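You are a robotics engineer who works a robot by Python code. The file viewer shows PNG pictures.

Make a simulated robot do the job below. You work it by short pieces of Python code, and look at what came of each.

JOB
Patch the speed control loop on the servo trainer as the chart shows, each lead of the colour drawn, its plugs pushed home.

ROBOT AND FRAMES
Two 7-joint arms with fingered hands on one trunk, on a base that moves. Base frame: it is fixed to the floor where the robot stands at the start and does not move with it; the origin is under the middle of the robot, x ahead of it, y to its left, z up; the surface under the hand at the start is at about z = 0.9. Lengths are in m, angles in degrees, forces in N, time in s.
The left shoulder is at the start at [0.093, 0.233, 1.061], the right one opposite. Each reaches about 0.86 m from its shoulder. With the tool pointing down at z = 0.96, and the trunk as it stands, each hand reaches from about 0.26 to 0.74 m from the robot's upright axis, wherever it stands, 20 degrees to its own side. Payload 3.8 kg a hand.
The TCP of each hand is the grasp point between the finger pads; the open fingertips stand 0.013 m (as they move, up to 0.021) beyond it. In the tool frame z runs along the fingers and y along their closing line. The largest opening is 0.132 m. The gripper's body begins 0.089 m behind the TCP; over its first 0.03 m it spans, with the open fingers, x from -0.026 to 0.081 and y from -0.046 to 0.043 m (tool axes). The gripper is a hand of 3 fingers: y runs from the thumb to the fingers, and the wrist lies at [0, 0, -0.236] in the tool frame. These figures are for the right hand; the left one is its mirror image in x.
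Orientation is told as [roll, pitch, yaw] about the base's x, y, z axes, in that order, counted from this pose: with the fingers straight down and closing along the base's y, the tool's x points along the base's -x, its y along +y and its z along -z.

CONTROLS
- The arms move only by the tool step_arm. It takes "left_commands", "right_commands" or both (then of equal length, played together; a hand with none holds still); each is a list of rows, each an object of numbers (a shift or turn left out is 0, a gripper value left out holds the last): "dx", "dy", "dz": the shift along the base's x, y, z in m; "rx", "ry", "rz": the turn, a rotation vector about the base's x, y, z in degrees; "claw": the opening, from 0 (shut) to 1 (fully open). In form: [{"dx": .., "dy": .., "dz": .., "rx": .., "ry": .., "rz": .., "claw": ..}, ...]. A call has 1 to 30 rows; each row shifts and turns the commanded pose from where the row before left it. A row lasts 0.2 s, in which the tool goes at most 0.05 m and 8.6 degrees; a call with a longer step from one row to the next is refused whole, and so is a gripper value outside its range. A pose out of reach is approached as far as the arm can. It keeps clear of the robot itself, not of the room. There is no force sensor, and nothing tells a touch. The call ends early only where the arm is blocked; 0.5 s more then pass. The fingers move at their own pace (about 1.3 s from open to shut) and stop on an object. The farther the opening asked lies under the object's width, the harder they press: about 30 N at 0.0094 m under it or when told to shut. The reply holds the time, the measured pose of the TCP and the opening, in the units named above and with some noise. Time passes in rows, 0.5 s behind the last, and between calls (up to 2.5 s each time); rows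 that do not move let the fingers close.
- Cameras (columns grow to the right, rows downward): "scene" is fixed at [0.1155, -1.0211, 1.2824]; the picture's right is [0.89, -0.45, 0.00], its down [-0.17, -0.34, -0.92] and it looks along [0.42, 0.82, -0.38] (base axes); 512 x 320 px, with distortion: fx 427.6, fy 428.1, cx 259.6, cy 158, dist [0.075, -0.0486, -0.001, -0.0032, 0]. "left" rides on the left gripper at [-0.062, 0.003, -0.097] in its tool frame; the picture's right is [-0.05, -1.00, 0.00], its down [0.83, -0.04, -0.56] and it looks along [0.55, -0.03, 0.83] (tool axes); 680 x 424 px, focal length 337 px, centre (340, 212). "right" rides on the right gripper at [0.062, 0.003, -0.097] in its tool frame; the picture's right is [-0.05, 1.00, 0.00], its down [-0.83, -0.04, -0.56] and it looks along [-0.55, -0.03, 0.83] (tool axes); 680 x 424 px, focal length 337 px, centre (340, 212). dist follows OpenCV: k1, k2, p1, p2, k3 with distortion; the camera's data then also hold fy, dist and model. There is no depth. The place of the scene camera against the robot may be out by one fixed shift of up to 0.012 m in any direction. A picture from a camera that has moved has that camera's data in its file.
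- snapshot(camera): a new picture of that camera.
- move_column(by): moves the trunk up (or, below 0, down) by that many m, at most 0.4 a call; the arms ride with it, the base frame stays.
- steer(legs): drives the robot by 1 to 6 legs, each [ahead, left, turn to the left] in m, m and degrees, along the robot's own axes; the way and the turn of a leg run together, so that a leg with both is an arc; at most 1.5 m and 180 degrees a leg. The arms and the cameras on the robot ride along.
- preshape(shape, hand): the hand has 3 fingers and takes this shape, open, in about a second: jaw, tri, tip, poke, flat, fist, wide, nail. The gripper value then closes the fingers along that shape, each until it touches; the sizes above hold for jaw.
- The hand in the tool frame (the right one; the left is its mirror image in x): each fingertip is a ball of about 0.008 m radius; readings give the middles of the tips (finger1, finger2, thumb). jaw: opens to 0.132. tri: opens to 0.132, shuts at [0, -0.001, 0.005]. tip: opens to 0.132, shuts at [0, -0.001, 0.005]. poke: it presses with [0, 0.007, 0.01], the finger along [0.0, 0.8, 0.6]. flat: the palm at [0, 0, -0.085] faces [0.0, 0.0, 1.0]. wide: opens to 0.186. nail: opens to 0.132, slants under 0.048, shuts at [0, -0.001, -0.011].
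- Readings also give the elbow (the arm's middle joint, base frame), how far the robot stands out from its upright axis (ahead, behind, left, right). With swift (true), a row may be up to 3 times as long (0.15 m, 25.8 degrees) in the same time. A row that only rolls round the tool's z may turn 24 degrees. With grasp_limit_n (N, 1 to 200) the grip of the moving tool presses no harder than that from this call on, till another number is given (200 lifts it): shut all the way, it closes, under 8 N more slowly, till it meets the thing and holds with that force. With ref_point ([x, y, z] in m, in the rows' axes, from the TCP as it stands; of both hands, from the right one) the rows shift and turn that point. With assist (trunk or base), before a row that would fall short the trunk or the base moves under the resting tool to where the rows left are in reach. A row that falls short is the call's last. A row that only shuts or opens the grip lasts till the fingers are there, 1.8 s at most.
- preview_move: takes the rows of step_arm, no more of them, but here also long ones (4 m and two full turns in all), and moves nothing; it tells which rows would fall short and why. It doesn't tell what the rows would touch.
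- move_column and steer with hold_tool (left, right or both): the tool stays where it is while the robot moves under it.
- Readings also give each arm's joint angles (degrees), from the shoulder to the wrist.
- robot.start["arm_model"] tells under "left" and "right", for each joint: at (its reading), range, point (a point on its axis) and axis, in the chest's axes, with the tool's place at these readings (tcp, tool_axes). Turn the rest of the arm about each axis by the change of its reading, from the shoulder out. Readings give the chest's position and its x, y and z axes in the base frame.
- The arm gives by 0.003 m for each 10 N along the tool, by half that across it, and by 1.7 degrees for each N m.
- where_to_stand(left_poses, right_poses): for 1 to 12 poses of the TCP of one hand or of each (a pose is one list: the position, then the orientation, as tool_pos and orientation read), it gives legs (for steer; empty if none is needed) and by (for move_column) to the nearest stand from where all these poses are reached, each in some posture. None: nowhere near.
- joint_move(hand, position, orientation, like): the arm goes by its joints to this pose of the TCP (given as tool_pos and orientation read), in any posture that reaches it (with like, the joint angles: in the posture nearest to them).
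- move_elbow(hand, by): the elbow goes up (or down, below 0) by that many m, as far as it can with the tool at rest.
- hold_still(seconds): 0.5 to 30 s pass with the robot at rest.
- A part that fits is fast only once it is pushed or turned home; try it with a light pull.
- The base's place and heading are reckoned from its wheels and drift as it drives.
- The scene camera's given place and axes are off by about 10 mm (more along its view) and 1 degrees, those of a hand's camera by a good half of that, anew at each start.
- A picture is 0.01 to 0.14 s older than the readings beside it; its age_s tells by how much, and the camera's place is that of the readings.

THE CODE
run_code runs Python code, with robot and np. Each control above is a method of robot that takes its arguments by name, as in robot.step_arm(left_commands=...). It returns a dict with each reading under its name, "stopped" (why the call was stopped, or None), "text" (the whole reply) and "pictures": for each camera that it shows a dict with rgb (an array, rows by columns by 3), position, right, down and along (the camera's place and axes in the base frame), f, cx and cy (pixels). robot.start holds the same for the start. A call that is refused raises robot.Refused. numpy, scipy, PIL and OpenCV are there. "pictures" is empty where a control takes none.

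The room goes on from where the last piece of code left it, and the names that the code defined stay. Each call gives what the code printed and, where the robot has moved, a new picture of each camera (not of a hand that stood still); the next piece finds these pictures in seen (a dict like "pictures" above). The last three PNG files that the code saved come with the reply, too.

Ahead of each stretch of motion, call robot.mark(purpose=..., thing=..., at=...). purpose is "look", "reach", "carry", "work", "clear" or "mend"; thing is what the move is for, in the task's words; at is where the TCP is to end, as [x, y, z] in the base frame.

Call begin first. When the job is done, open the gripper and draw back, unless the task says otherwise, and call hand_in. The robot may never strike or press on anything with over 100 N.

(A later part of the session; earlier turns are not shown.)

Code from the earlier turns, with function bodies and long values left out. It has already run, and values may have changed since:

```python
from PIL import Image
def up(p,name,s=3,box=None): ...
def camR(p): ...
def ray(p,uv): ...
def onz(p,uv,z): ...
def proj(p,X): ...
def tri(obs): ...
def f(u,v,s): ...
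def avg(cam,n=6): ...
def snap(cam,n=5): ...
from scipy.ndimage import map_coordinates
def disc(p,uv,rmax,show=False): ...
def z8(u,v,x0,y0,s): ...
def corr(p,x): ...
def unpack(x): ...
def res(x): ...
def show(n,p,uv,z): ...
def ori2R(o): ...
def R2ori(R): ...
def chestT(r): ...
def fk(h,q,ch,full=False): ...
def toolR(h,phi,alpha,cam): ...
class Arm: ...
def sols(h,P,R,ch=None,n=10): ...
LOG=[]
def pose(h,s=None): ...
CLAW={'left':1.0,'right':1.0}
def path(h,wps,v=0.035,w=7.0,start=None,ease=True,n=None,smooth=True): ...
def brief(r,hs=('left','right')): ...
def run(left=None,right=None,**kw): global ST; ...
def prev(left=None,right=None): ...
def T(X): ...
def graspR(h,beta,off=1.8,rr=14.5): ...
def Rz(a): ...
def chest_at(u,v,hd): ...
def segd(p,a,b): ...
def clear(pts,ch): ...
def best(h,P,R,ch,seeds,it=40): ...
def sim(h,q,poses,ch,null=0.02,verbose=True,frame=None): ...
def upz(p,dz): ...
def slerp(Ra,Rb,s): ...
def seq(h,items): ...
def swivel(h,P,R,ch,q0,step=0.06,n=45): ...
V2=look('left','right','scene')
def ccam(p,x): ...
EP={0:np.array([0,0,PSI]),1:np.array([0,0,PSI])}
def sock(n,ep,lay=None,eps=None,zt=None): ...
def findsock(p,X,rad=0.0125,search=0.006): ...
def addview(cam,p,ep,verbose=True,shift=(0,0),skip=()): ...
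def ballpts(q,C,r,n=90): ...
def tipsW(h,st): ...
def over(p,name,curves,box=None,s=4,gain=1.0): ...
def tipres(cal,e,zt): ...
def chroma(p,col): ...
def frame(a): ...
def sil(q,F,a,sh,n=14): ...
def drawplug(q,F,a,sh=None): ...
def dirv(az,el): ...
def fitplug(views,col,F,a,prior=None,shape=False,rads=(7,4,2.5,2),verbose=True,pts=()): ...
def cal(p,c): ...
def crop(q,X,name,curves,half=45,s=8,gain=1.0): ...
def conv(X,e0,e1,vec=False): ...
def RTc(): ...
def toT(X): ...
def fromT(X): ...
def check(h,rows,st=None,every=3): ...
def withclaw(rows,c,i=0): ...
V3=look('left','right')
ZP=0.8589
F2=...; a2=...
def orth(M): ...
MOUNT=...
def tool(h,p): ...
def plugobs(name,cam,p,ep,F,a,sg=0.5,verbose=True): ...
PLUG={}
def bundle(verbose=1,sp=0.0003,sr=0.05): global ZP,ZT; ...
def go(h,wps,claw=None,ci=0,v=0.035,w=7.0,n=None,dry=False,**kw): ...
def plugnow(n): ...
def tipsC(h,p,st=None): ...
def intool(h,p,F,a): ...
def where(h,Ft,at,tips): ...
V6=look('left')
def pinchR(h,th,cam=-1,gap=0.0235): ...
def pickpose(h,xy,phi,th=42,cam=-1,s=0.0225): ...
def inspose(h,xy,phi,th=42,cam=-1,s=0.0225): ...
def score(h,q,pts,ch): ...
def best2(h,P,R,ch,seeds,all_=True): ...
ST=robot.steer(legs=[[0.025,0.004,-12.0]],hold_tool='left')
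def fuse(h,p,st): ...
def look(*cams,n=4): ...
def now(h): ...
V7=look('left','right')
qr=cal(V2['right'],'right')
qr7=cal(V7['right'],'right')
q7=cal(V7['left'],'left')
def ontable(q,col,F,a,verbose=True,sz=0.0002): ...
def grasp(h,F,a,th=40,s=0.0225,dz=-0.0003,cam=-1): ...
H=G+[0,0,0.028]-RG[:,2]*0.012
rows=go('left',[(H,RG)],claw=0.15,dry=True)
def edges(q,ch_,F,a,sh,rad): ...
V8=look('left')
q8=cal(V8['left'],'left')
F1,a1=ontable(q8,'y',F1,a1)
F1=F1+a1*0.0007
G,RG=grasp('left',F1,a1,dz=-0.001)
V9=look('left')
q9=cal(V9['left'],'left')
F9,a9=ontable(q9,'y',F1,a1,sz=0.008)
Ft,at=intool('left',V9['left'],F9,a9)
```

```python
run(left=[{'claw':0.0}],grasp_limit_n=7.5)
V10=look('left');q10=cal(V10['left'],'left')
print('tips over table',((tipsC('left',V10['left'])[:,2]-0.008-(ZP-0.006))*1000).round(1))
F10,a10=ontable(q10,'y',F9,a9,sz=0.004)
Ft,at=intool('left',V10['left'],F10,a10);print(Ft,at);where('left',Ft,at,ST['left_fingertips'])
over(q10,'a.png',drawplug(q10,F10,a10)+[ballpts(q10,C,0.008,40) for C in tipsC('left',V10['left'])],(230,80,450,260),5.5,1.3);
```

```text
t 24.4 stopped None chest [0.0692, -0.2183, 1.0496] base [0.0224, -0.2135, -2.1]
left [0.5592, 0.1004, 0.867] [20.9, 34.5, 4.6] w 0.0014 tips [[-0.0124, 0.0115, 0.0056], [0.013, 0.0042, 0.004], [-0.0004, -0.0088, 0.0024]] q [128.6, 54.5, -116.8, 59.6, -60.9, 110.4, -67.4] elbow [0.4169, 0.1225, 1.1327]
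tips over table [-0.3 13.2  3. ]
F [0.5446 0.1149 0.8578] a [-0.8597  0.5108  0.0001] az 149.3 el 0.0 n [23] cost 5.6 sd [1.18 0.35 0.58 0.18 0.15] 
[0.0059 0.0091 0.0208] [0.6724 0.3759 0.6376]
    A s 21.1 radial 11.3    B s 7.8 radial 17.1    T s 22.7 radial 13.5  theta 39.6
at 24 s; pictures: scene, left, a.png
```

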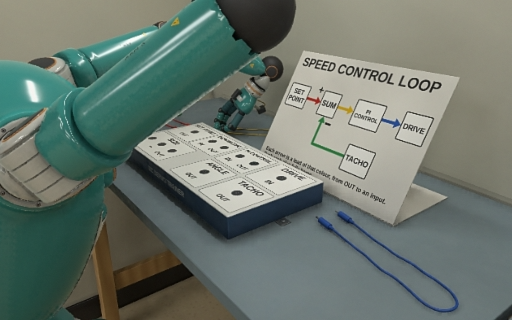

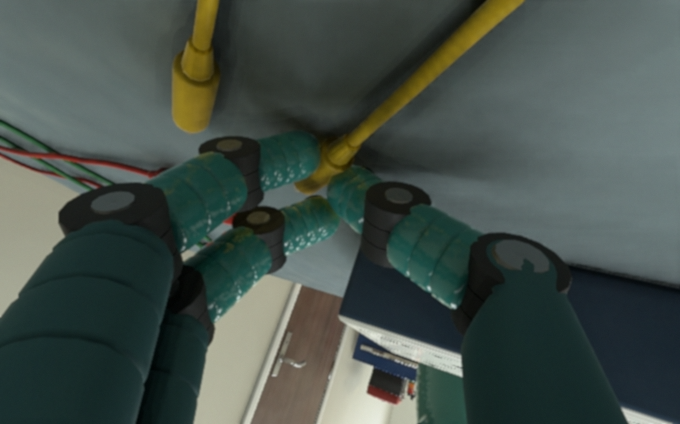

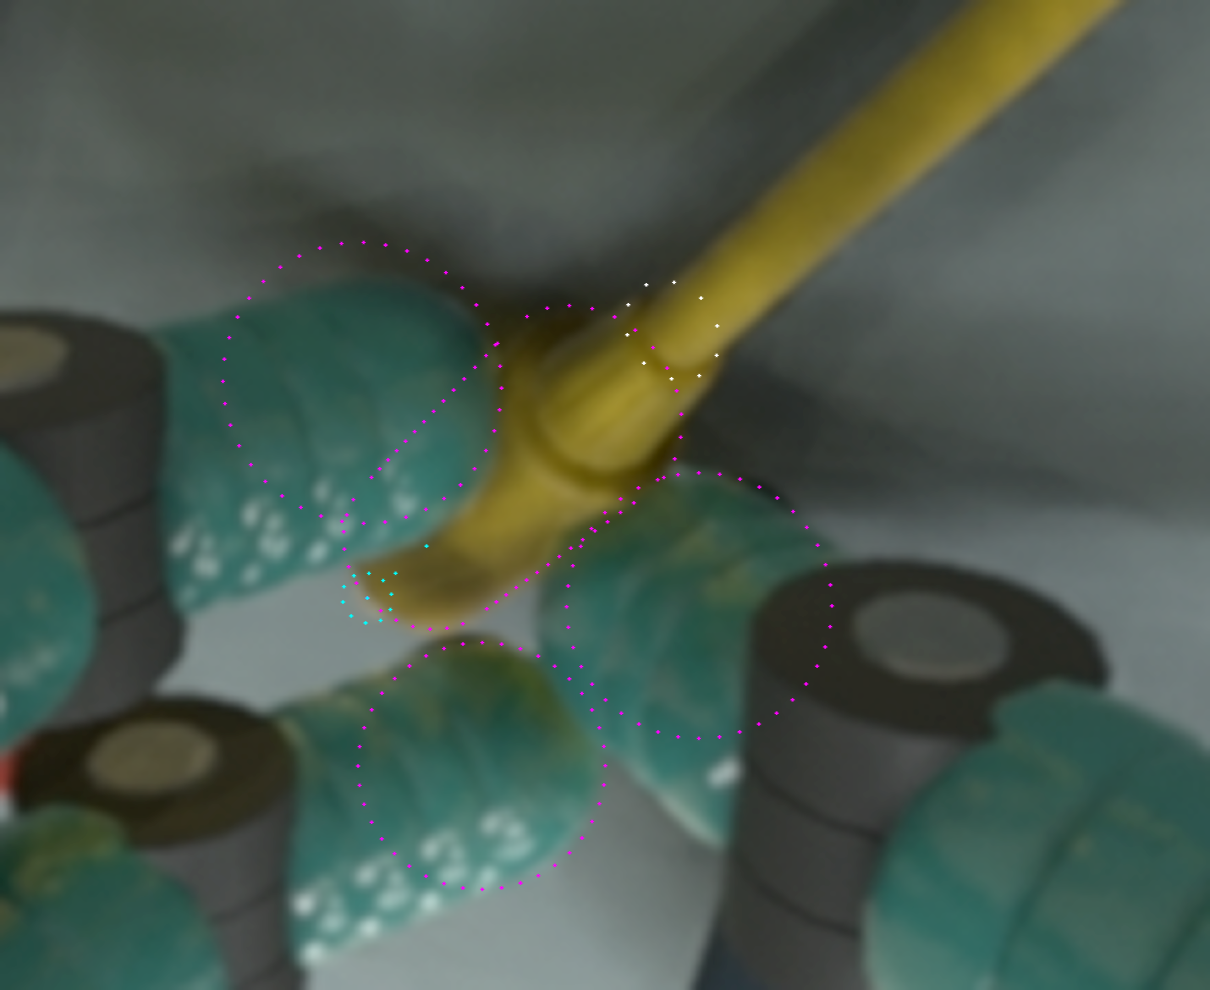

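```python
robot.mark(purpose='carry',thing='yellow lead, first plug to PI CONTROL IN',at=[0.49,-0.19,0.925])
run(left=[{'dz':0.003},{'dz':0.005},{'dz':0.008},{'dz':0.008}])
V11=look('left');q11=cal(V11['left'],'left')
P,R=tool('left',V11['left'])
over(q11,'a.png',drawplug(q11,P+R@Ft,R@at)+[ballpts(q11,C,0.008,40) for C in tipsC('left',V11['left'])],(230,80,450,260),5.5,1.3);
```

```text
t 25.7 stopped None chest [0.0689, -0.2177, 1.0495] base [0.0224, -0.2135, -2.1]
left [0.5596, 0.1001, 0.8897] [20.8, 34.5, 4.6] w 0.0 tips [[-0.012, 0.0056, 0.0043], [0.0111, 0.005, 0.004], [0.0002, -0.0038, 0.003]] q [130.6, 55.3, -116.3, 59.7, -60.8, 112.8, -67.6] elbow [0.4173, 0.1284, 1.1416]
at 26 s; pictures: scene, left, a.png
```

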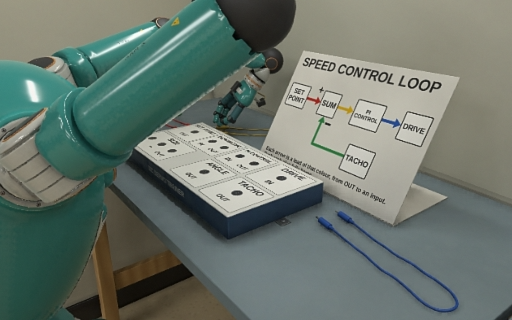

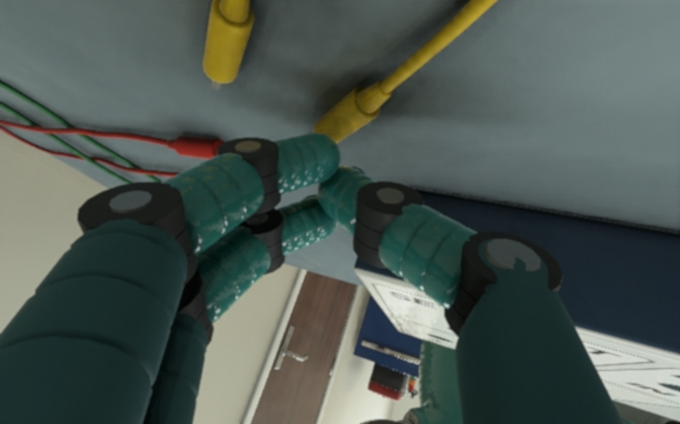

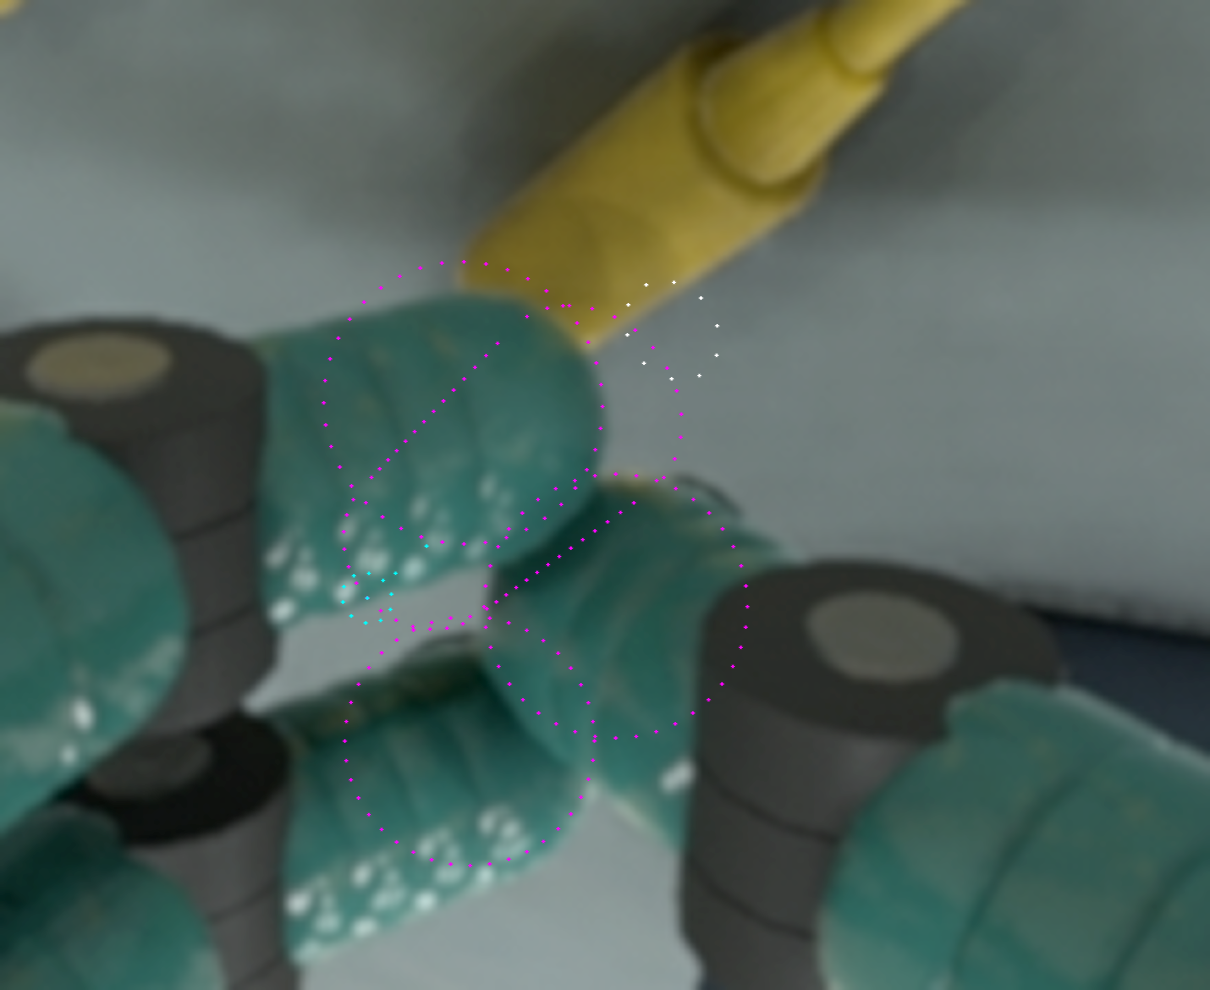

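```python
F1,a1=ontable(q11,'y',onz(q11,(322,134),ZP+0.001),dirv(np.radians(142),0))
az=np.degrees(np.arctan2(a1[1],a1[0]))
RH=toolR('left',az,8,-1);H=F1-a1*0.020+[0,0,0.085]
robot.mark(purpose='mend',thing='yellow lead, first plug: it slipped, take it with the nails',at=(F1-a1*0.02).tolist())
go('left',[(H,RH)],v=0.025)
ST=robot.preshape(shape='nail',hand='left');brief(ST,['left']);CLAW['left']=1
```

```text
F [0.5465 0.1142 0.8581] a [-0.8099  0.5866  0.0001] az 144.1 el 0.0 n [38] cost 8.9 sd [0.23 0.14 0.06 0.15 0.13] 
t 28.0 stopped None chest [0.0701, -0.2174, 1.0495] base [0.0224, -0.2136, -2.1]
left [0.5618, 0.1023, 0.9433] [0.0, 8.2, -36.0] w 0.0 tips [[-0.0118, 0.0038, 0.004], [0.0108, 0.0038, 0.0045], [-0.0006, -0.0032, 0.0031]] q [141.6, 80.2, -107.5, 88.8, -67.1, 94.0, -91.2] elbow [0.3298, 0.2304, 1.1873]
  off target mm [0.4 0.1 0. ] deg [ 0.2   0.1  -0.11]
t 28.9 stopped None chest [0.07, -0.2173, 1.0496] base [0.0224, -0.2135, -2.1]
left [0.5618, 0.1024, 0.9436] [0.0, 8.3, -35.9] w 0.132 tips [[-0.0123, 0.0704, 0.0072], [0.0122, 0.0686, 0.0063], [-0.0005, -0.0683, 0.0071]] q [141.6, 80.1, -107.5, 88.7, -67.0, 94.1, -91.1] elbow [0.3295, 0.2289, 1.1877]
at 29 s; pictures: scene, left
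```

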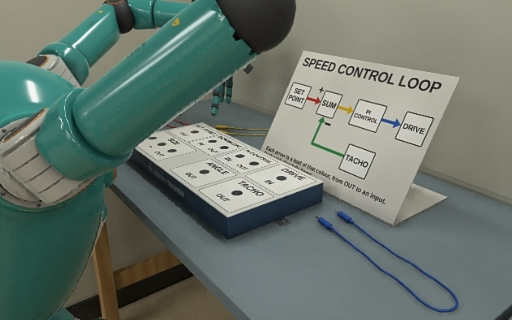

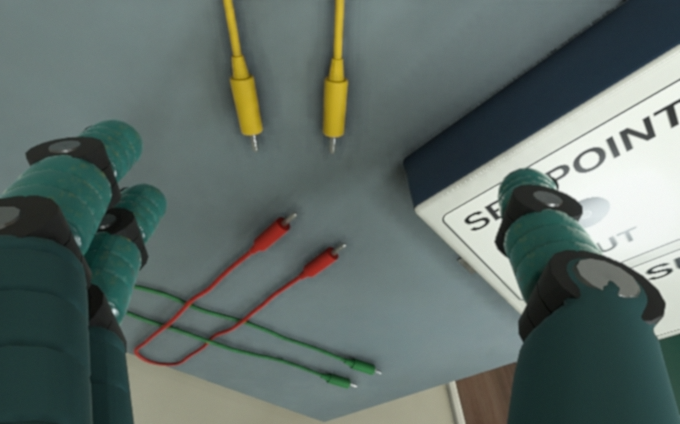

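```python
V12=look('left','scene');q12=cal(V12['left'],'left')
F1,a1=ontable(q12,'y',F1,a1)
P,R=now('left')
run(left=[{'claw':0.167,'dz':-0.004},{'dz':-0.008},{'dz':-0.010},{'dz':-0.010},{'dz':-0.008},{'dz':-0.004}])
V13=look('left','scene');q13=cal(V13['left'],'left')
over(q13,'a.png',[ballpts(q13,C,0.008,40) for C in tipsC('left',V13['left'])],(180,60,500,300),4.5,1.3);
u=proj(cal(V13['scene'],'scene'),pose('left')[0]);up(V13['scene'],'b.png',12,(int(u[0])-40,int(u[1])-50,int(u[0])+40,int(u[1])+30))
```

```text
F [0.5437 0.1151 0.8581] a [-0.8014  0.5982 -0.    ] az 143.3 el -0.0 n [42] cost 12.0 sd [0.22 0.19 0.05 0.26 0.19] 
t 30.6 stopped None chest [0.069, -0.2173, 1.0509] base [0.0224, -0.2136, -2.1]
left [0.5602, 0.1023, 0.8987] [0.0, 8.3, -35.9] w 0.0428 tips [[-0.0117, 0.022, -0.0111], [0.0121, 0.0228, -0.01], [0.0001, -0.0334, -0.009]] q [137.7, 80.0, -109.4, 91.3, -68.6, 87.9, -90.2] elbow [0.3342, 0.2329, 1.1755]
at 31 s; pictures: scene, left, a.png, b.png
```

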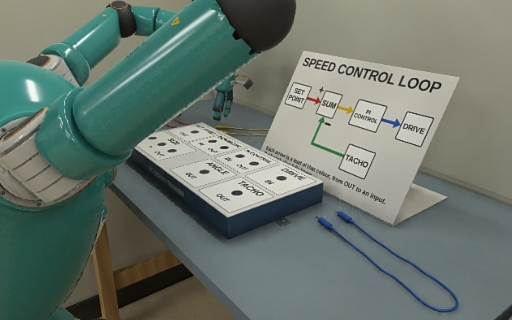

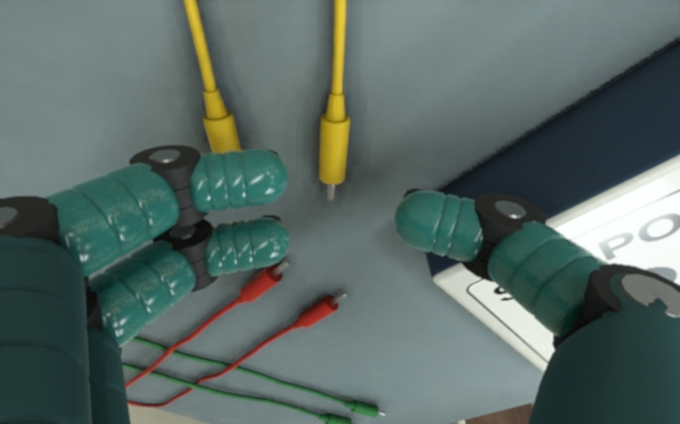

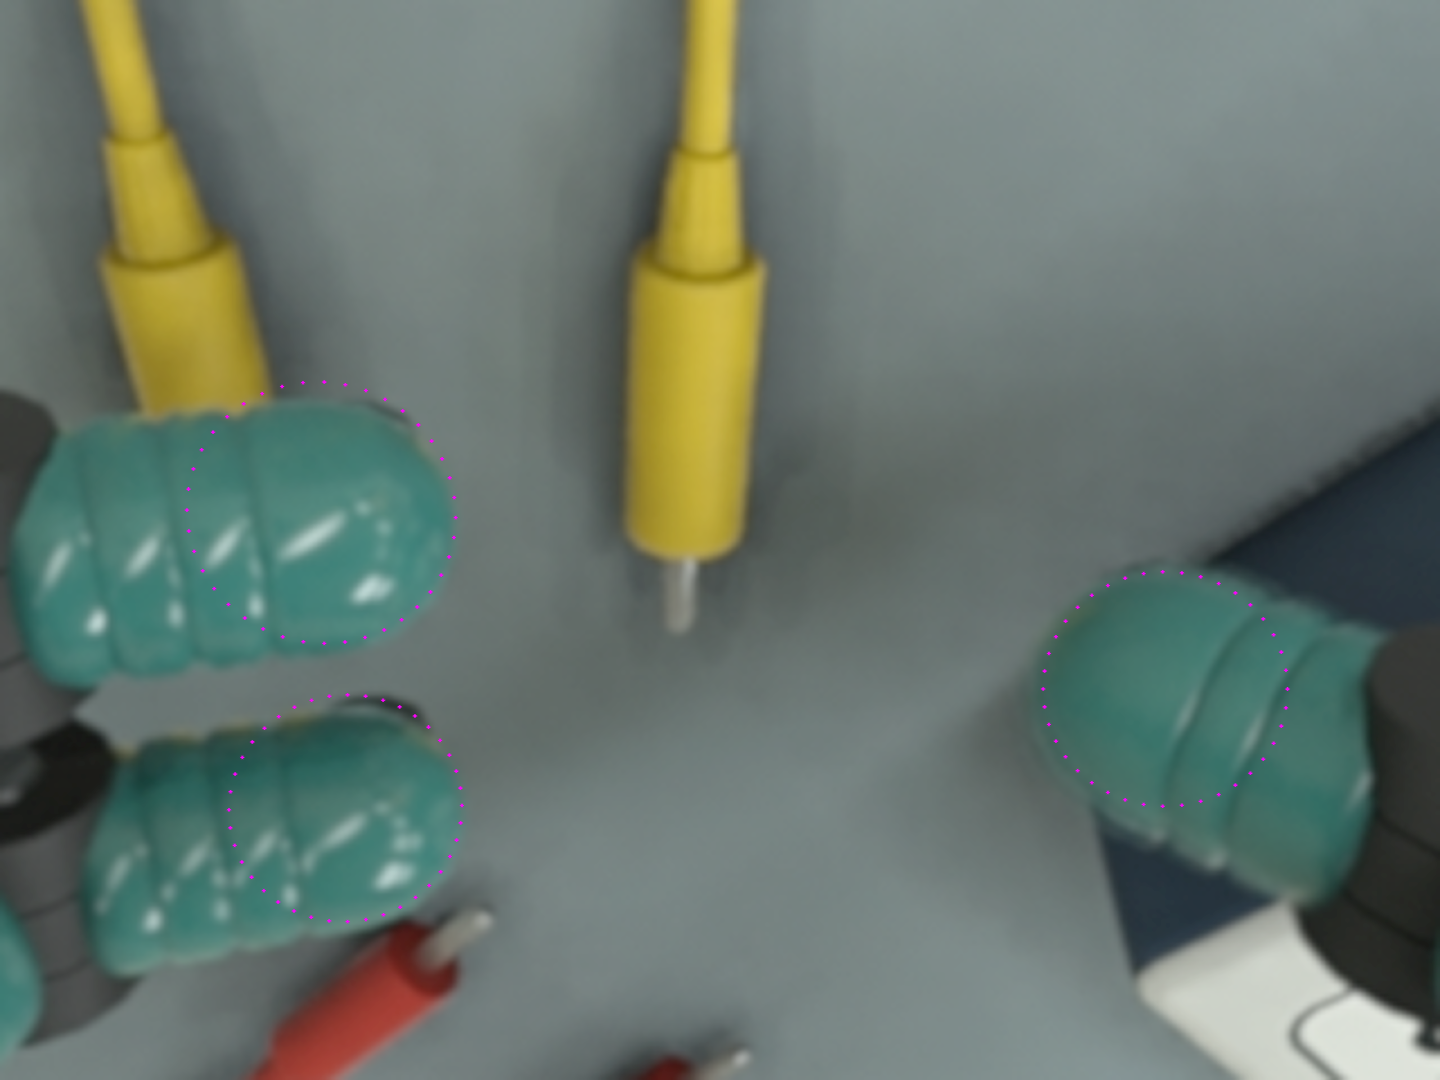

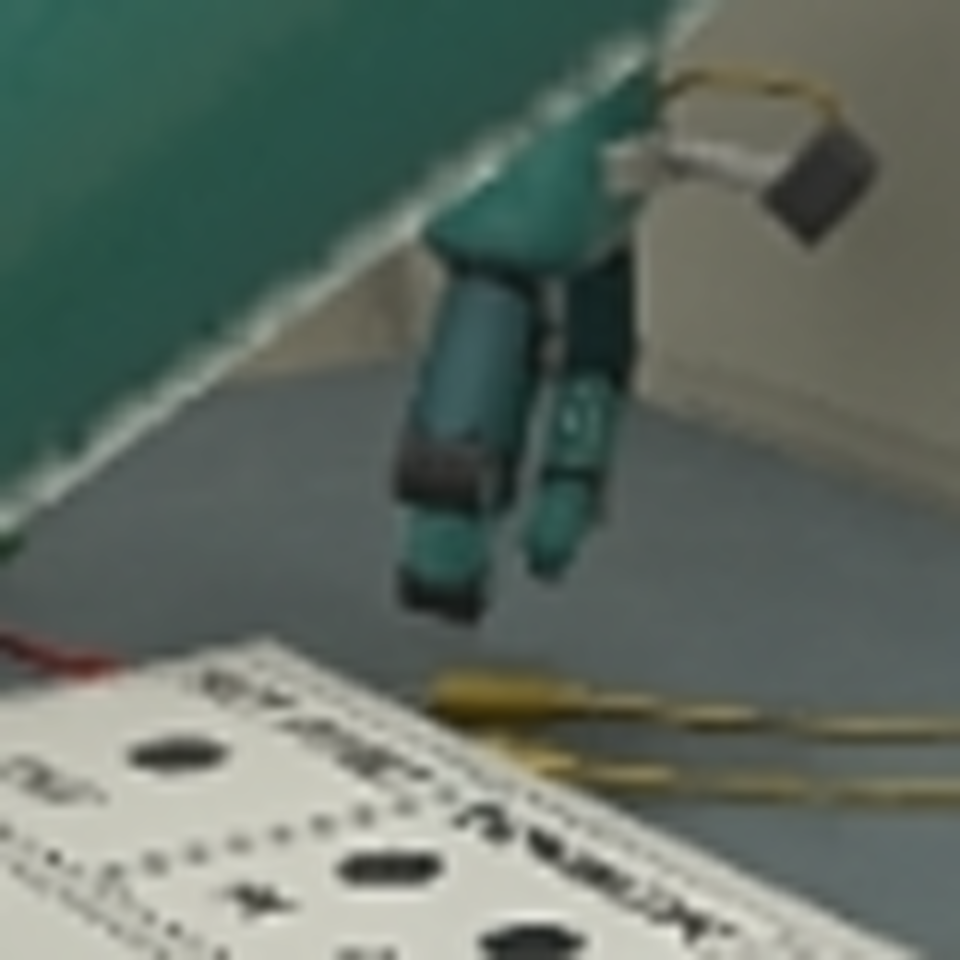

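```python
r=robot.preview_move(left_commands=[{'dz':0.0}]);tw=np.array(r['left fingertips at the last pose, as now bent (base frame)']);P,R=pose('left');print((tw-P)@R)
V13=look('left',n=10);q13=cal(V13['left'],'left')
up(V13['left'],'a.png',12,(225,130,325,290));up(V13['left'],'b.png',12,(375,170,495,270))
```

```text
[[-0.0125  0.021  -0.0122]
 [ 0.0111  0.0212 -0.0108]
 [-0.0002 -0.0272 -0.0135]]
at 31 s; pictures: scene, a.png, b.png
```

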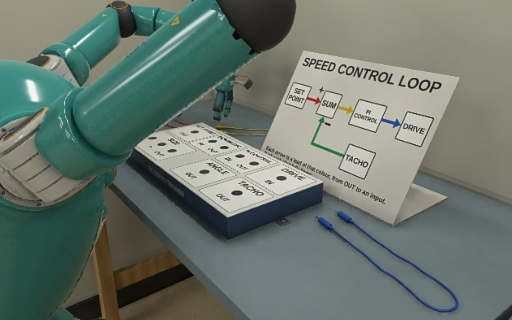

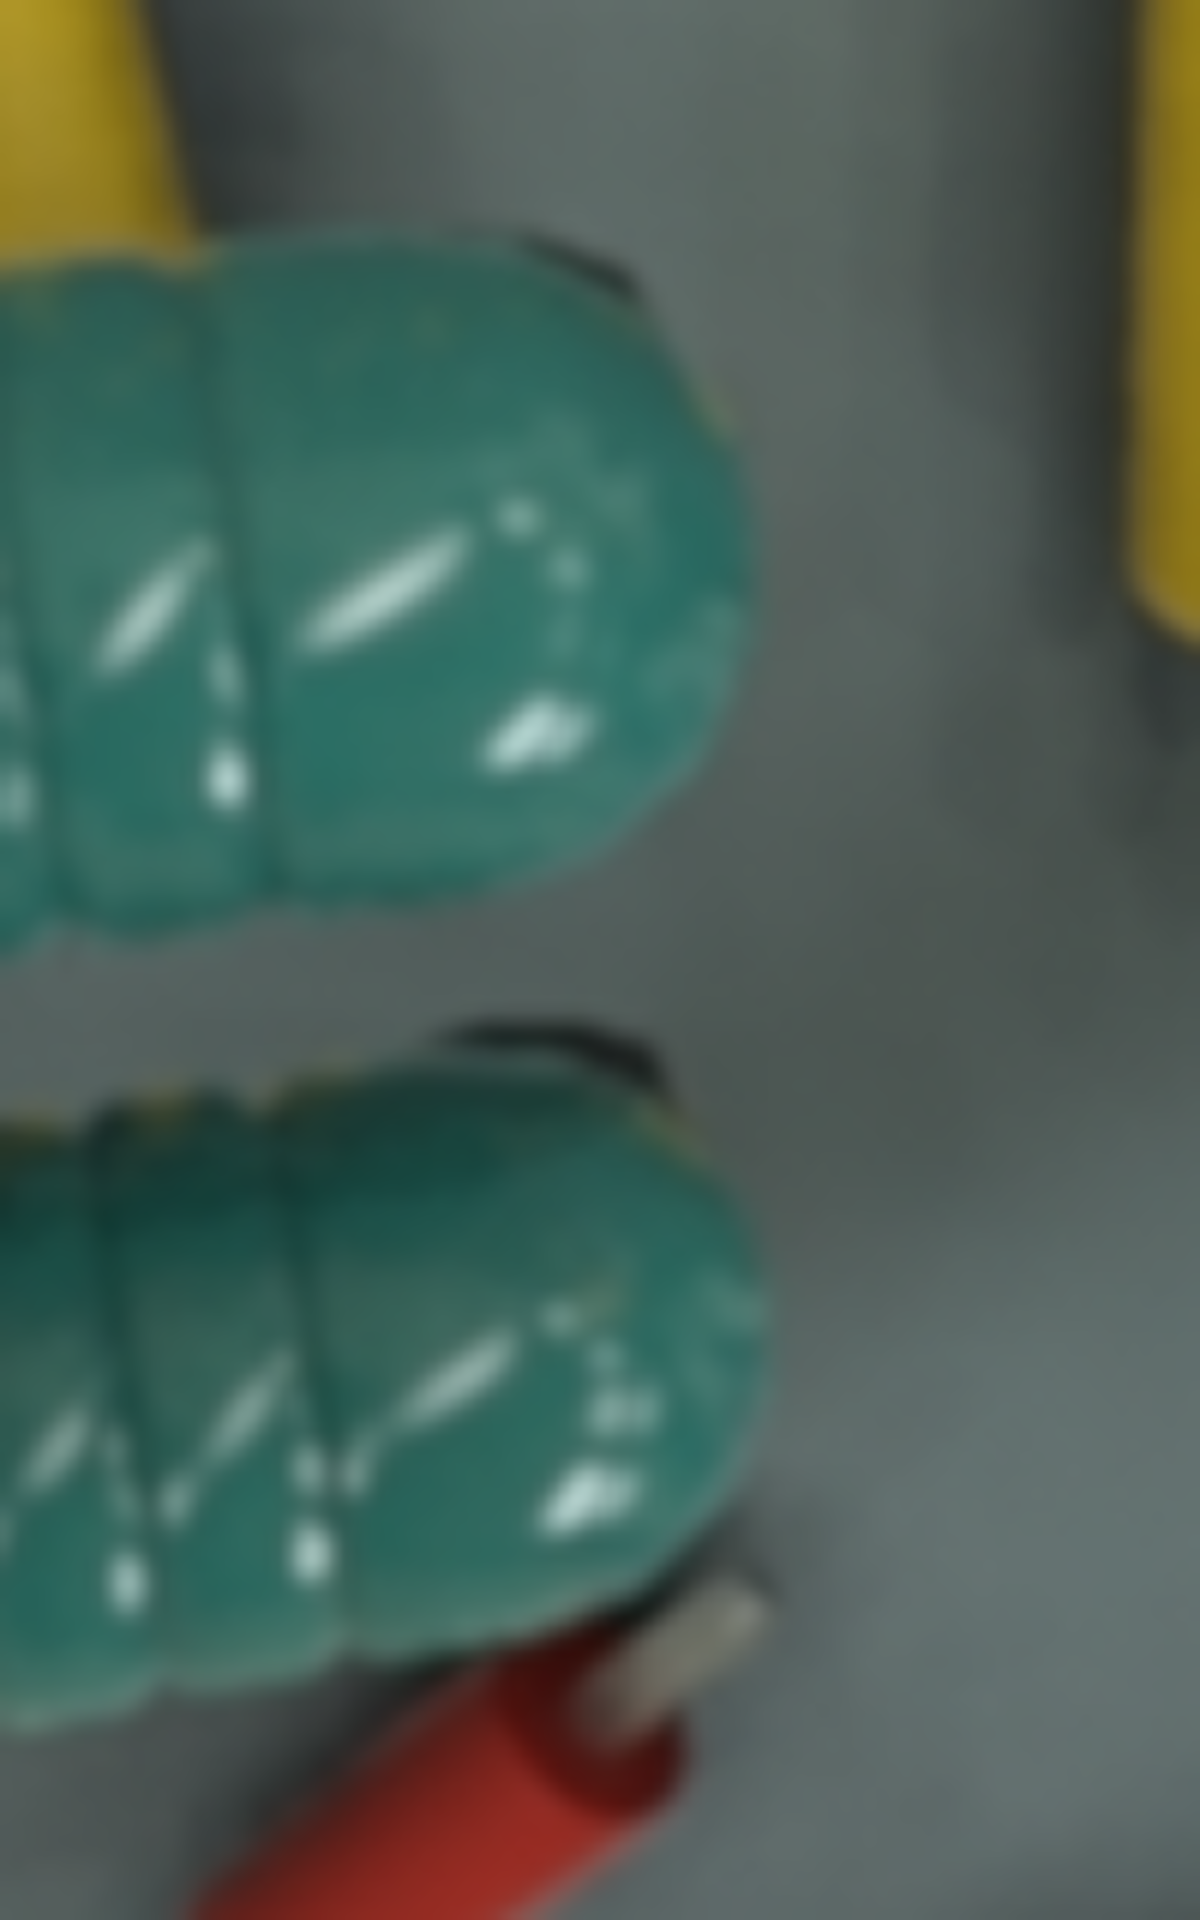

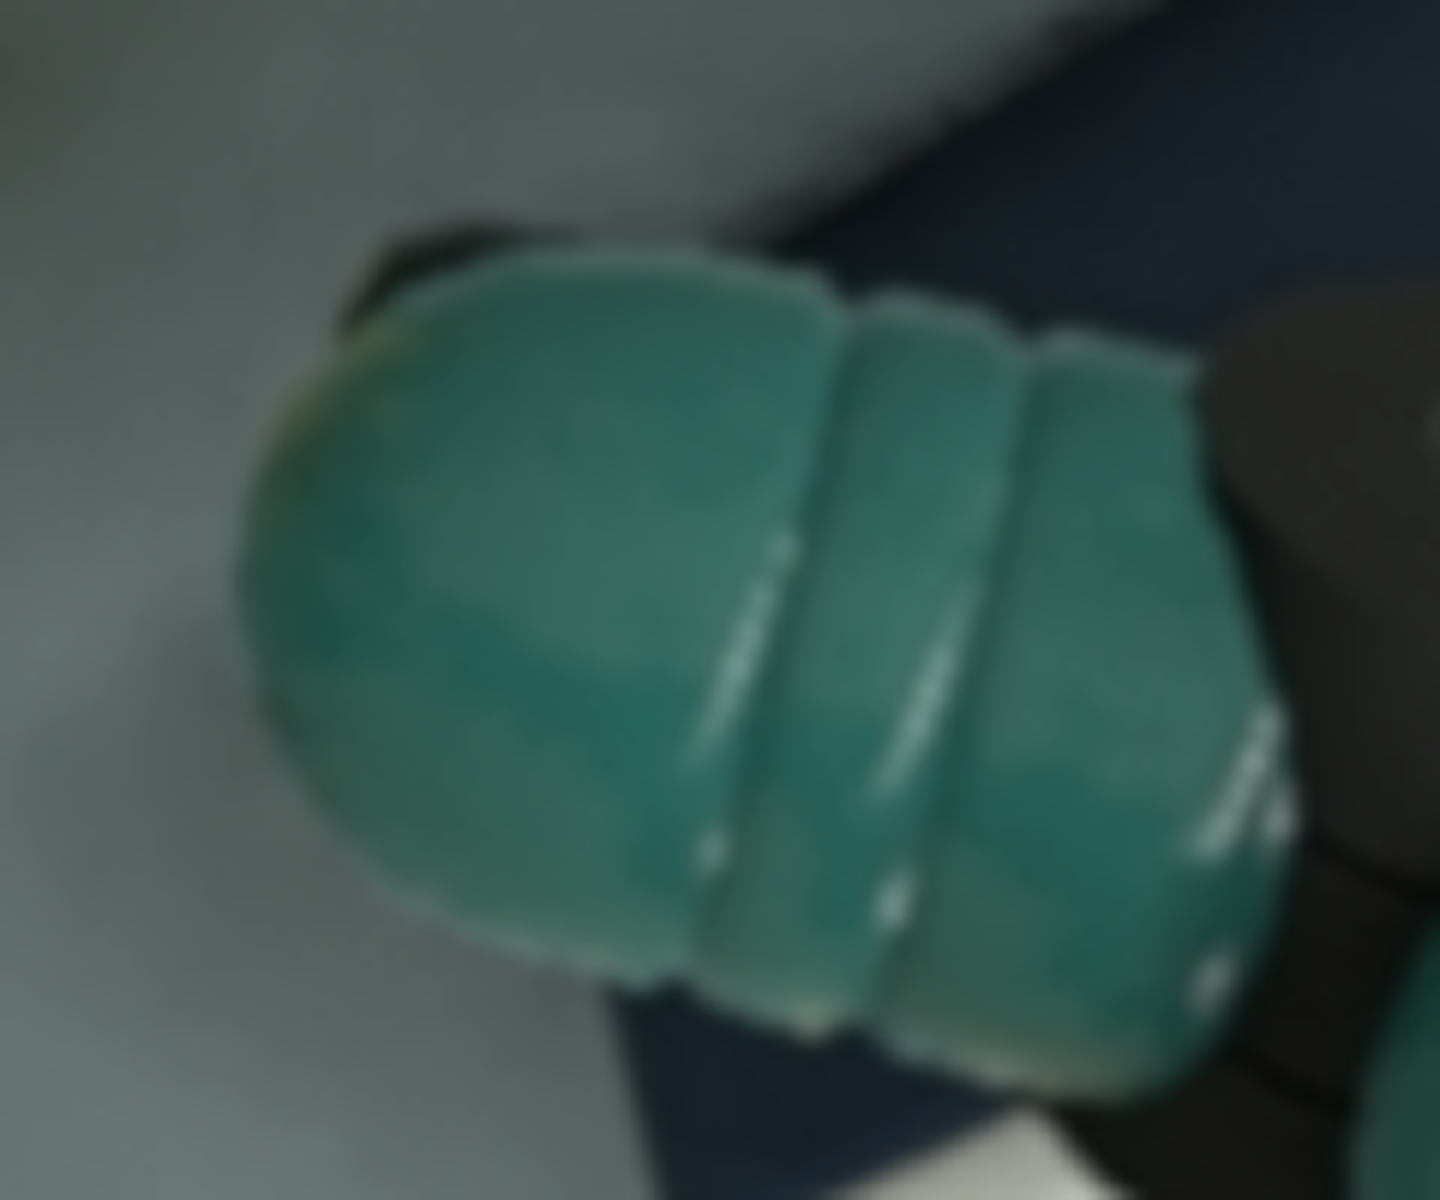

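```python
F1,a1=ontable(q13,'y',F1,a1)
az=np.degrees(np.arctan2(a1[1],a1[0]));RG=toolR('left',az,0,-1)
G=F1-a1*0.0158;G[2]=0.8545;G=G-RG@[0,-0.001,0]
go('left',[(G+[0,0,0.015],RG),(G,RG)],v=0.009,w=3,claw=0.16,grasp_limit_n=200)
V14=look('left');q14=cal(V14['left'],'left')
F9,a9=ontable(q14,'y',F1,a1,sz=0.008)
Ft,at=intool('left',V14['left'],F9,a9);print(Ft,at);where('left',Ft,at,ST['left_fingertips'])
over(q14,'a.png',drawplug(q14,F9,a9)+[ballpts(q14,C,0.008,40) for C in tipsC('left',V14['left'])],(200,100,480,300),5,1.3);
```

```text
F [0.5433 0.1147 0.8581] a [-0.8024  0.5968  0.    ] az 143.4 el 0.0 n [42] cost 13.7 sd [0.23 0.2  0.06 0.2  0.15] 
t 32.8 stopped None chest [0.0691, -0.2172, 1.0509] base [0.0224, -0.2135, -2.1]
left [0.5571, 0.1074, 0.8555] [-0.2, 0.4, -36.8] w 0.0199 tips [[-0.0127, 0.0184, -0.0109], [0.0126, 0.0179, -0.0108], [0.0006, -0.0181, -0.0117]] q [132.9, 86.5, -109.0, 99.7, -73.1, 75.7, -89.5] elbow [0.3104, 0.2593, 1.1573]
  off target mm [0.8 1.1 0.9] deg [ 0.05  0.38 -0.17]
F [0.5444 0.1151 0.8596] a [-0.8047  0.5937  0.0001] az 143.6 el 0.0 n [42] cost 13.6 sd [0.27 0.19 0.43 0.16 0.12] 
[ 0.0151 -0.0014 -0.0042] [ 1.     -0.0069  0.0058]
    A s 28.0 radial 20.7    B s 2.7 radial 20.4    T s 14.5 radial 18.4  theta 0.3
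at 33 s; pictures: scene, left, a.png
```

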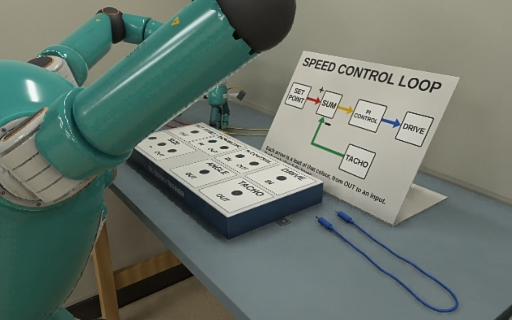

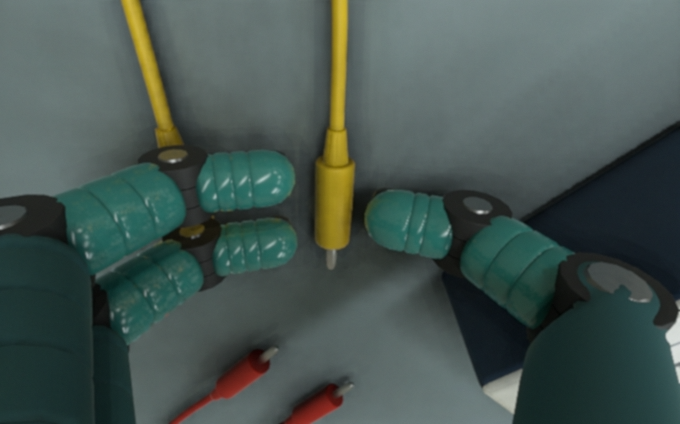

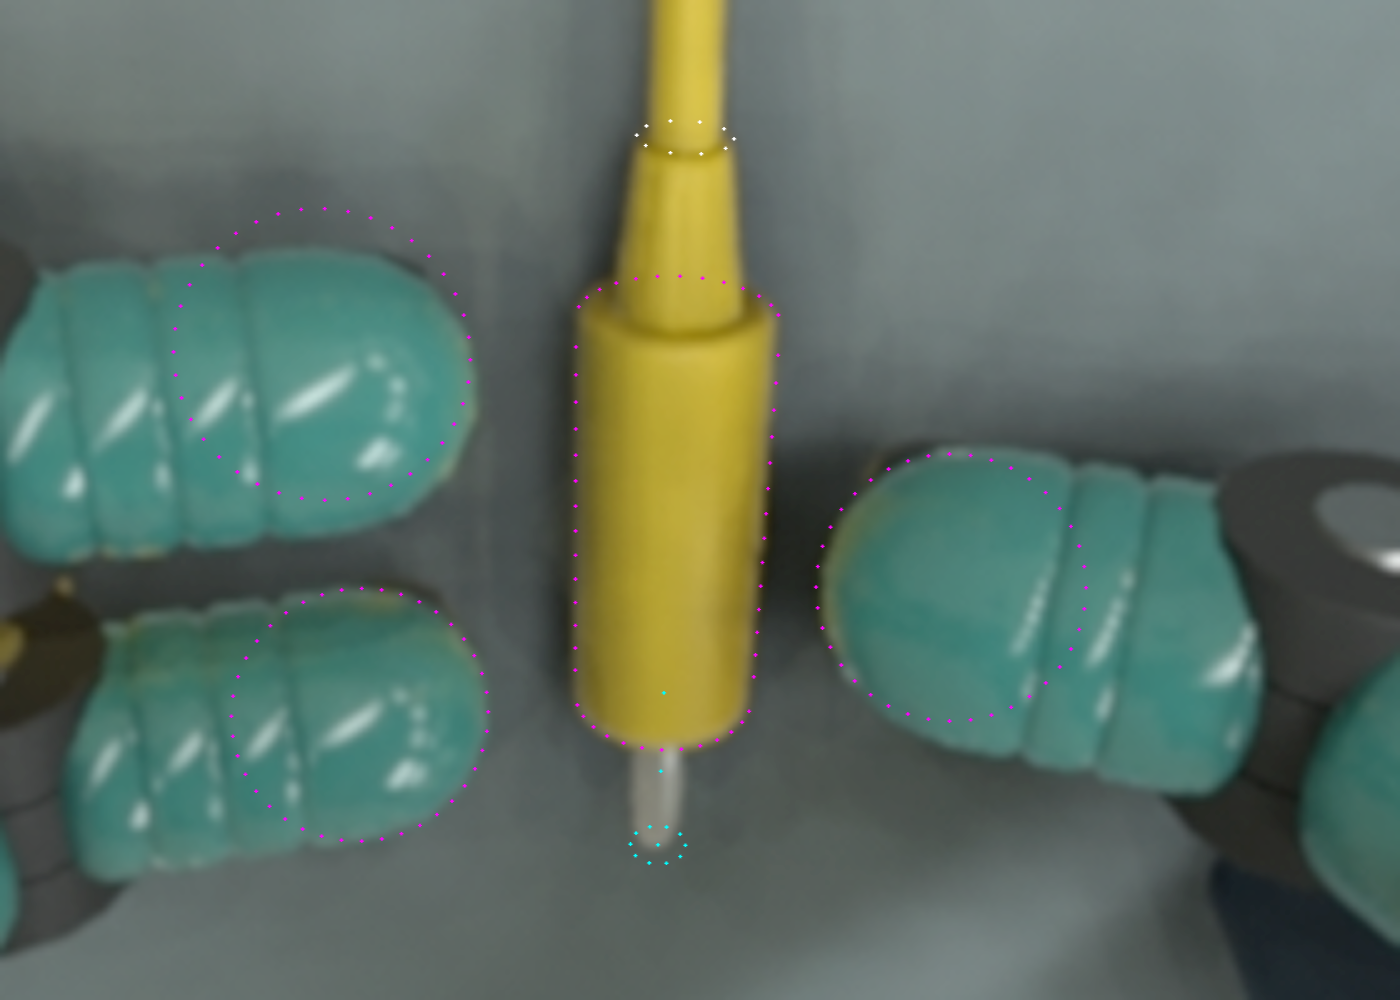

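```python
def rel(d,n=1,rv=(0,0,0),**k):
    return [dict(dx=float(d[0]/n),dy=float(d[1]/n),dz=float(d[2]/n),rx=float(rv[0]/n),ry=float(rv[1]/n),rz=float(rv[2]/n),**k) for i in range(n)]
run(left=rel(RG@[-0.0012,-0.0012,0.003])+rel([0,0,-0.0022]))
V15=look('left');q15=cal(V15['left'],'left')
F9,a9=ontable(q15,'y',F9,a9,sz=0.008)
Ft,at=intool('left',V15['left'],F9,a9);print(Ft,at);where('left',Ft,at,ST['left_fingertips'])
over(q15,'a.png',drawplug(q15,F9,a9)+[ballpts(q15,C,0.008,40) for C in tipsC('left',V15['left'])],(230,120,450,290),5,1.3);
```

```text
t 33.6 stopped None chest [0.0689, -0.2175, 1.051] base [0.0224, -0.2136, -2.1]
left [0.5563, 0.1047, 0.8514] [0.0, 0.4, -36.9] w 0.0201 tips [[-0.0127, 0.0184, -0.0109], [0.0126, 0.0179, -0.0108], [0.0006, -0.0181, -0.0117]] q [132.3, 86.1, -109.0, 99.8, -73.5, 75.0, -89.1] elbow [0.3101, 0.2615, 1.1577]
F [0.5438 0.1148 0.8595] a [-0.8042  0.5943  0.0001] az 143.5 el 0.0 n [42] cost 7.7 sd [0.25 0.2  0.37 0.12 0.1 ] 
[ 0.0169 -0.0002 -0.0083] [ 1.     -0.0075  0.0056]
    A s 29.8 radial 18.5    B s 4.5 radial 18.2    T s 16.2 radial 18.4  theta 0.3
at 34 s; pictures: scene, left, a.png
```

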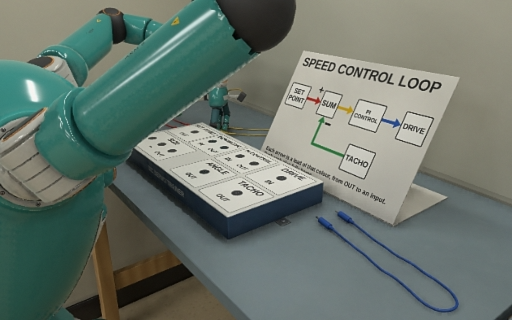

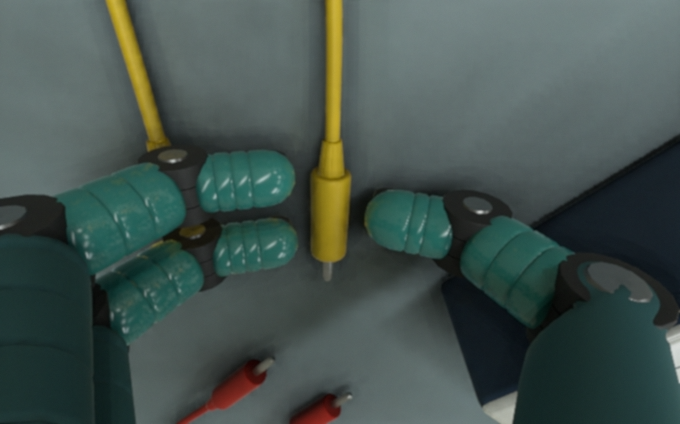

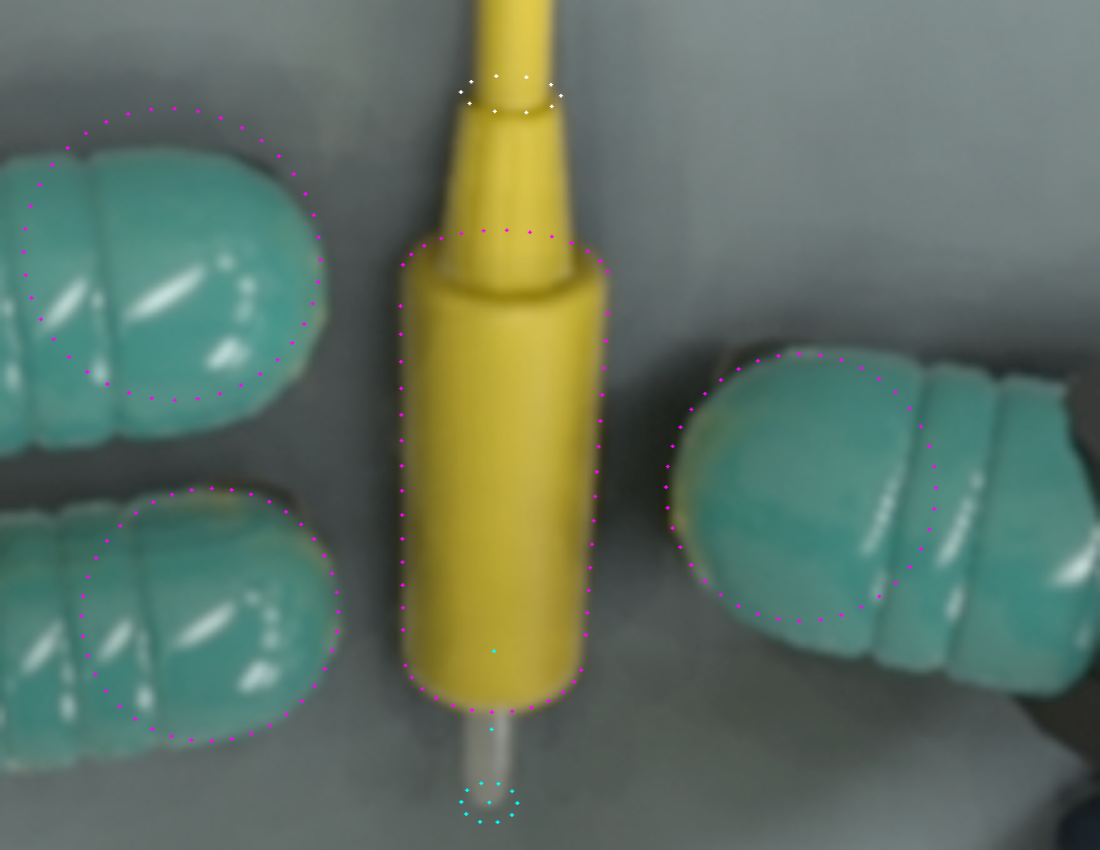

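```python
run(left=rel([0,0,-0.0025]))
V16=look('left');q16=cal(V16['left'],'left')
F9,a9=ontable(q16,'y',F9,a9,sz=0.008)
Ft,at=intool('left',V16['left'],F9,a9);print(Ft,at,tool('left',V16['left'])[0]);where('left',Ft,at,ST['left_fingertips'])
Image.fromarray(np.hstack([over(q,None,[],(230,120,450,290),3.5,1.3) for q in(q15,q16)])).save('a.png')
```

```text
t 34.2 stopped None chest [0.0687, -0.2176, 1.051] base [0.0224, -0.2136, -2.1]
left [0.5569, 0.1046, 0.8504] [0.3, 0.4, -36.8] w 0.0206 tips [[-0.0127, 0.0184, -0.0109], [0.0126, 0.0179, -0.0108], [0.0006, -0.0181, -0.0117]] q [132.2, 86.0, -109.0, 100.0, -73.8, 74.9, -88.8] elbow [0.3138, 0.2599, 1.1578]
F [0.5446 0.1143 0.8599] a [-0.8031  0.5958 -0.0001] az 143.4 el -0.0 n [42] cost 7.2 sd [0.21 0.16 0.33 0.11 0.09] 
[ 0.0169  0.0005 -0.0095] [ 1.     -0.0049  0.0062] [0.5578 0.1039 0.8504]
    A s 29.7 radial 17.8    B s 4.4 radial 17.5    T s 16.2 radial 18.8  theta 0.4
at 34 s; pictures: scene, a.png
```

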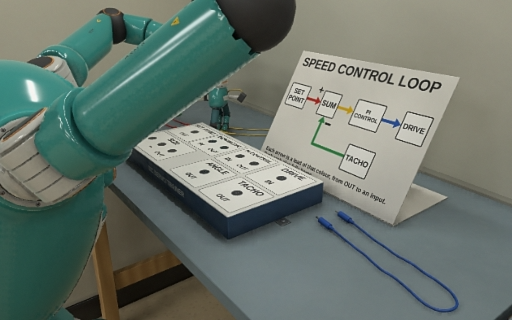

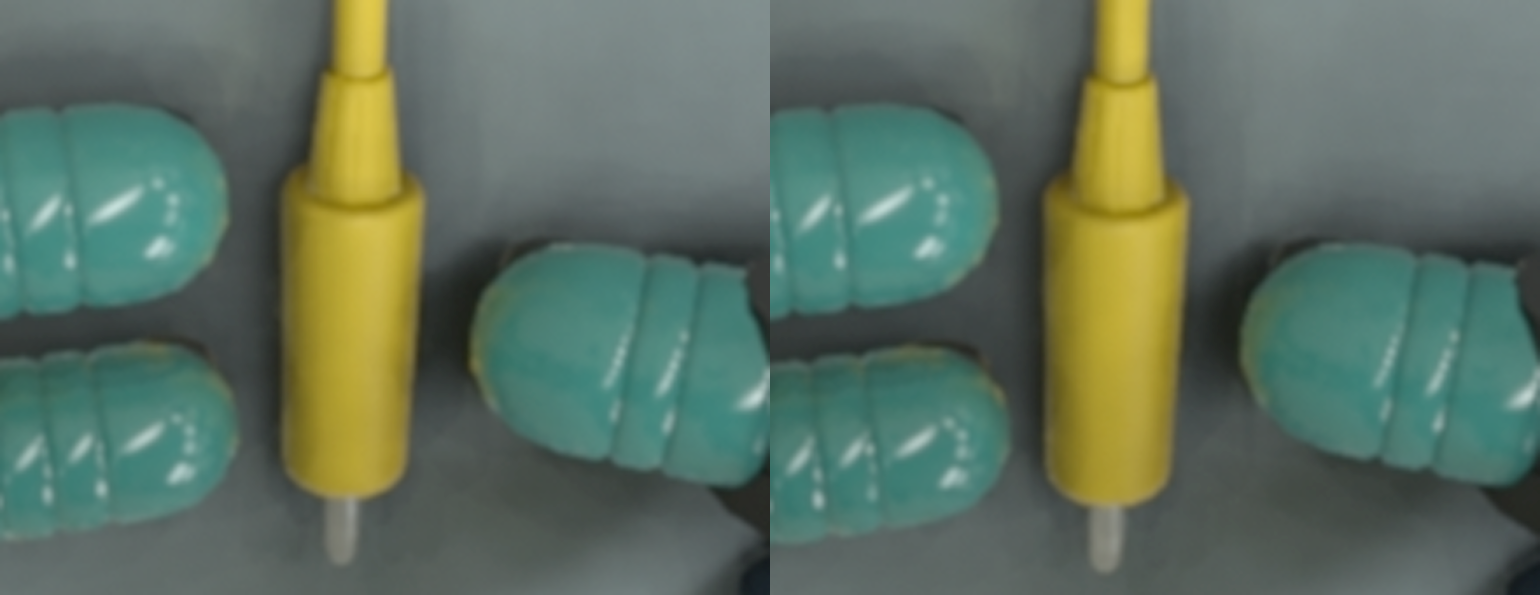

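```python
run(left=[{'claw':0.0}],grasp_limit_n=5)
V17=look('left');q17=cal(V17['left'],'left')
over(q17,'a.png',[ballpts(q17,C,0.008,40) for C in tipsC('left',V17['left'])],(230,120,450,290),5,1.3);
```

```text
t 35.3 stopped None chest [0.0691, -0.2172, 1.0509] base [0.0224, -0.2135, -2.1]
left [0.557, 0.1049, 0.8476] [-0.1, 0.5, -36.8] w 0.009 tips [[-0.0117, 0.0121, -0.0112], [0.0125, 0.0118, -0.0113], [0.0001, -0.0143, -0.0129]] q [132.0, 86.1, -109.0, 99.9, -73.5, 74.7, -89.1] elbow [0.3123, 0.2606, 1.158]
at 35 s; pictures: scene, left, a.png
```

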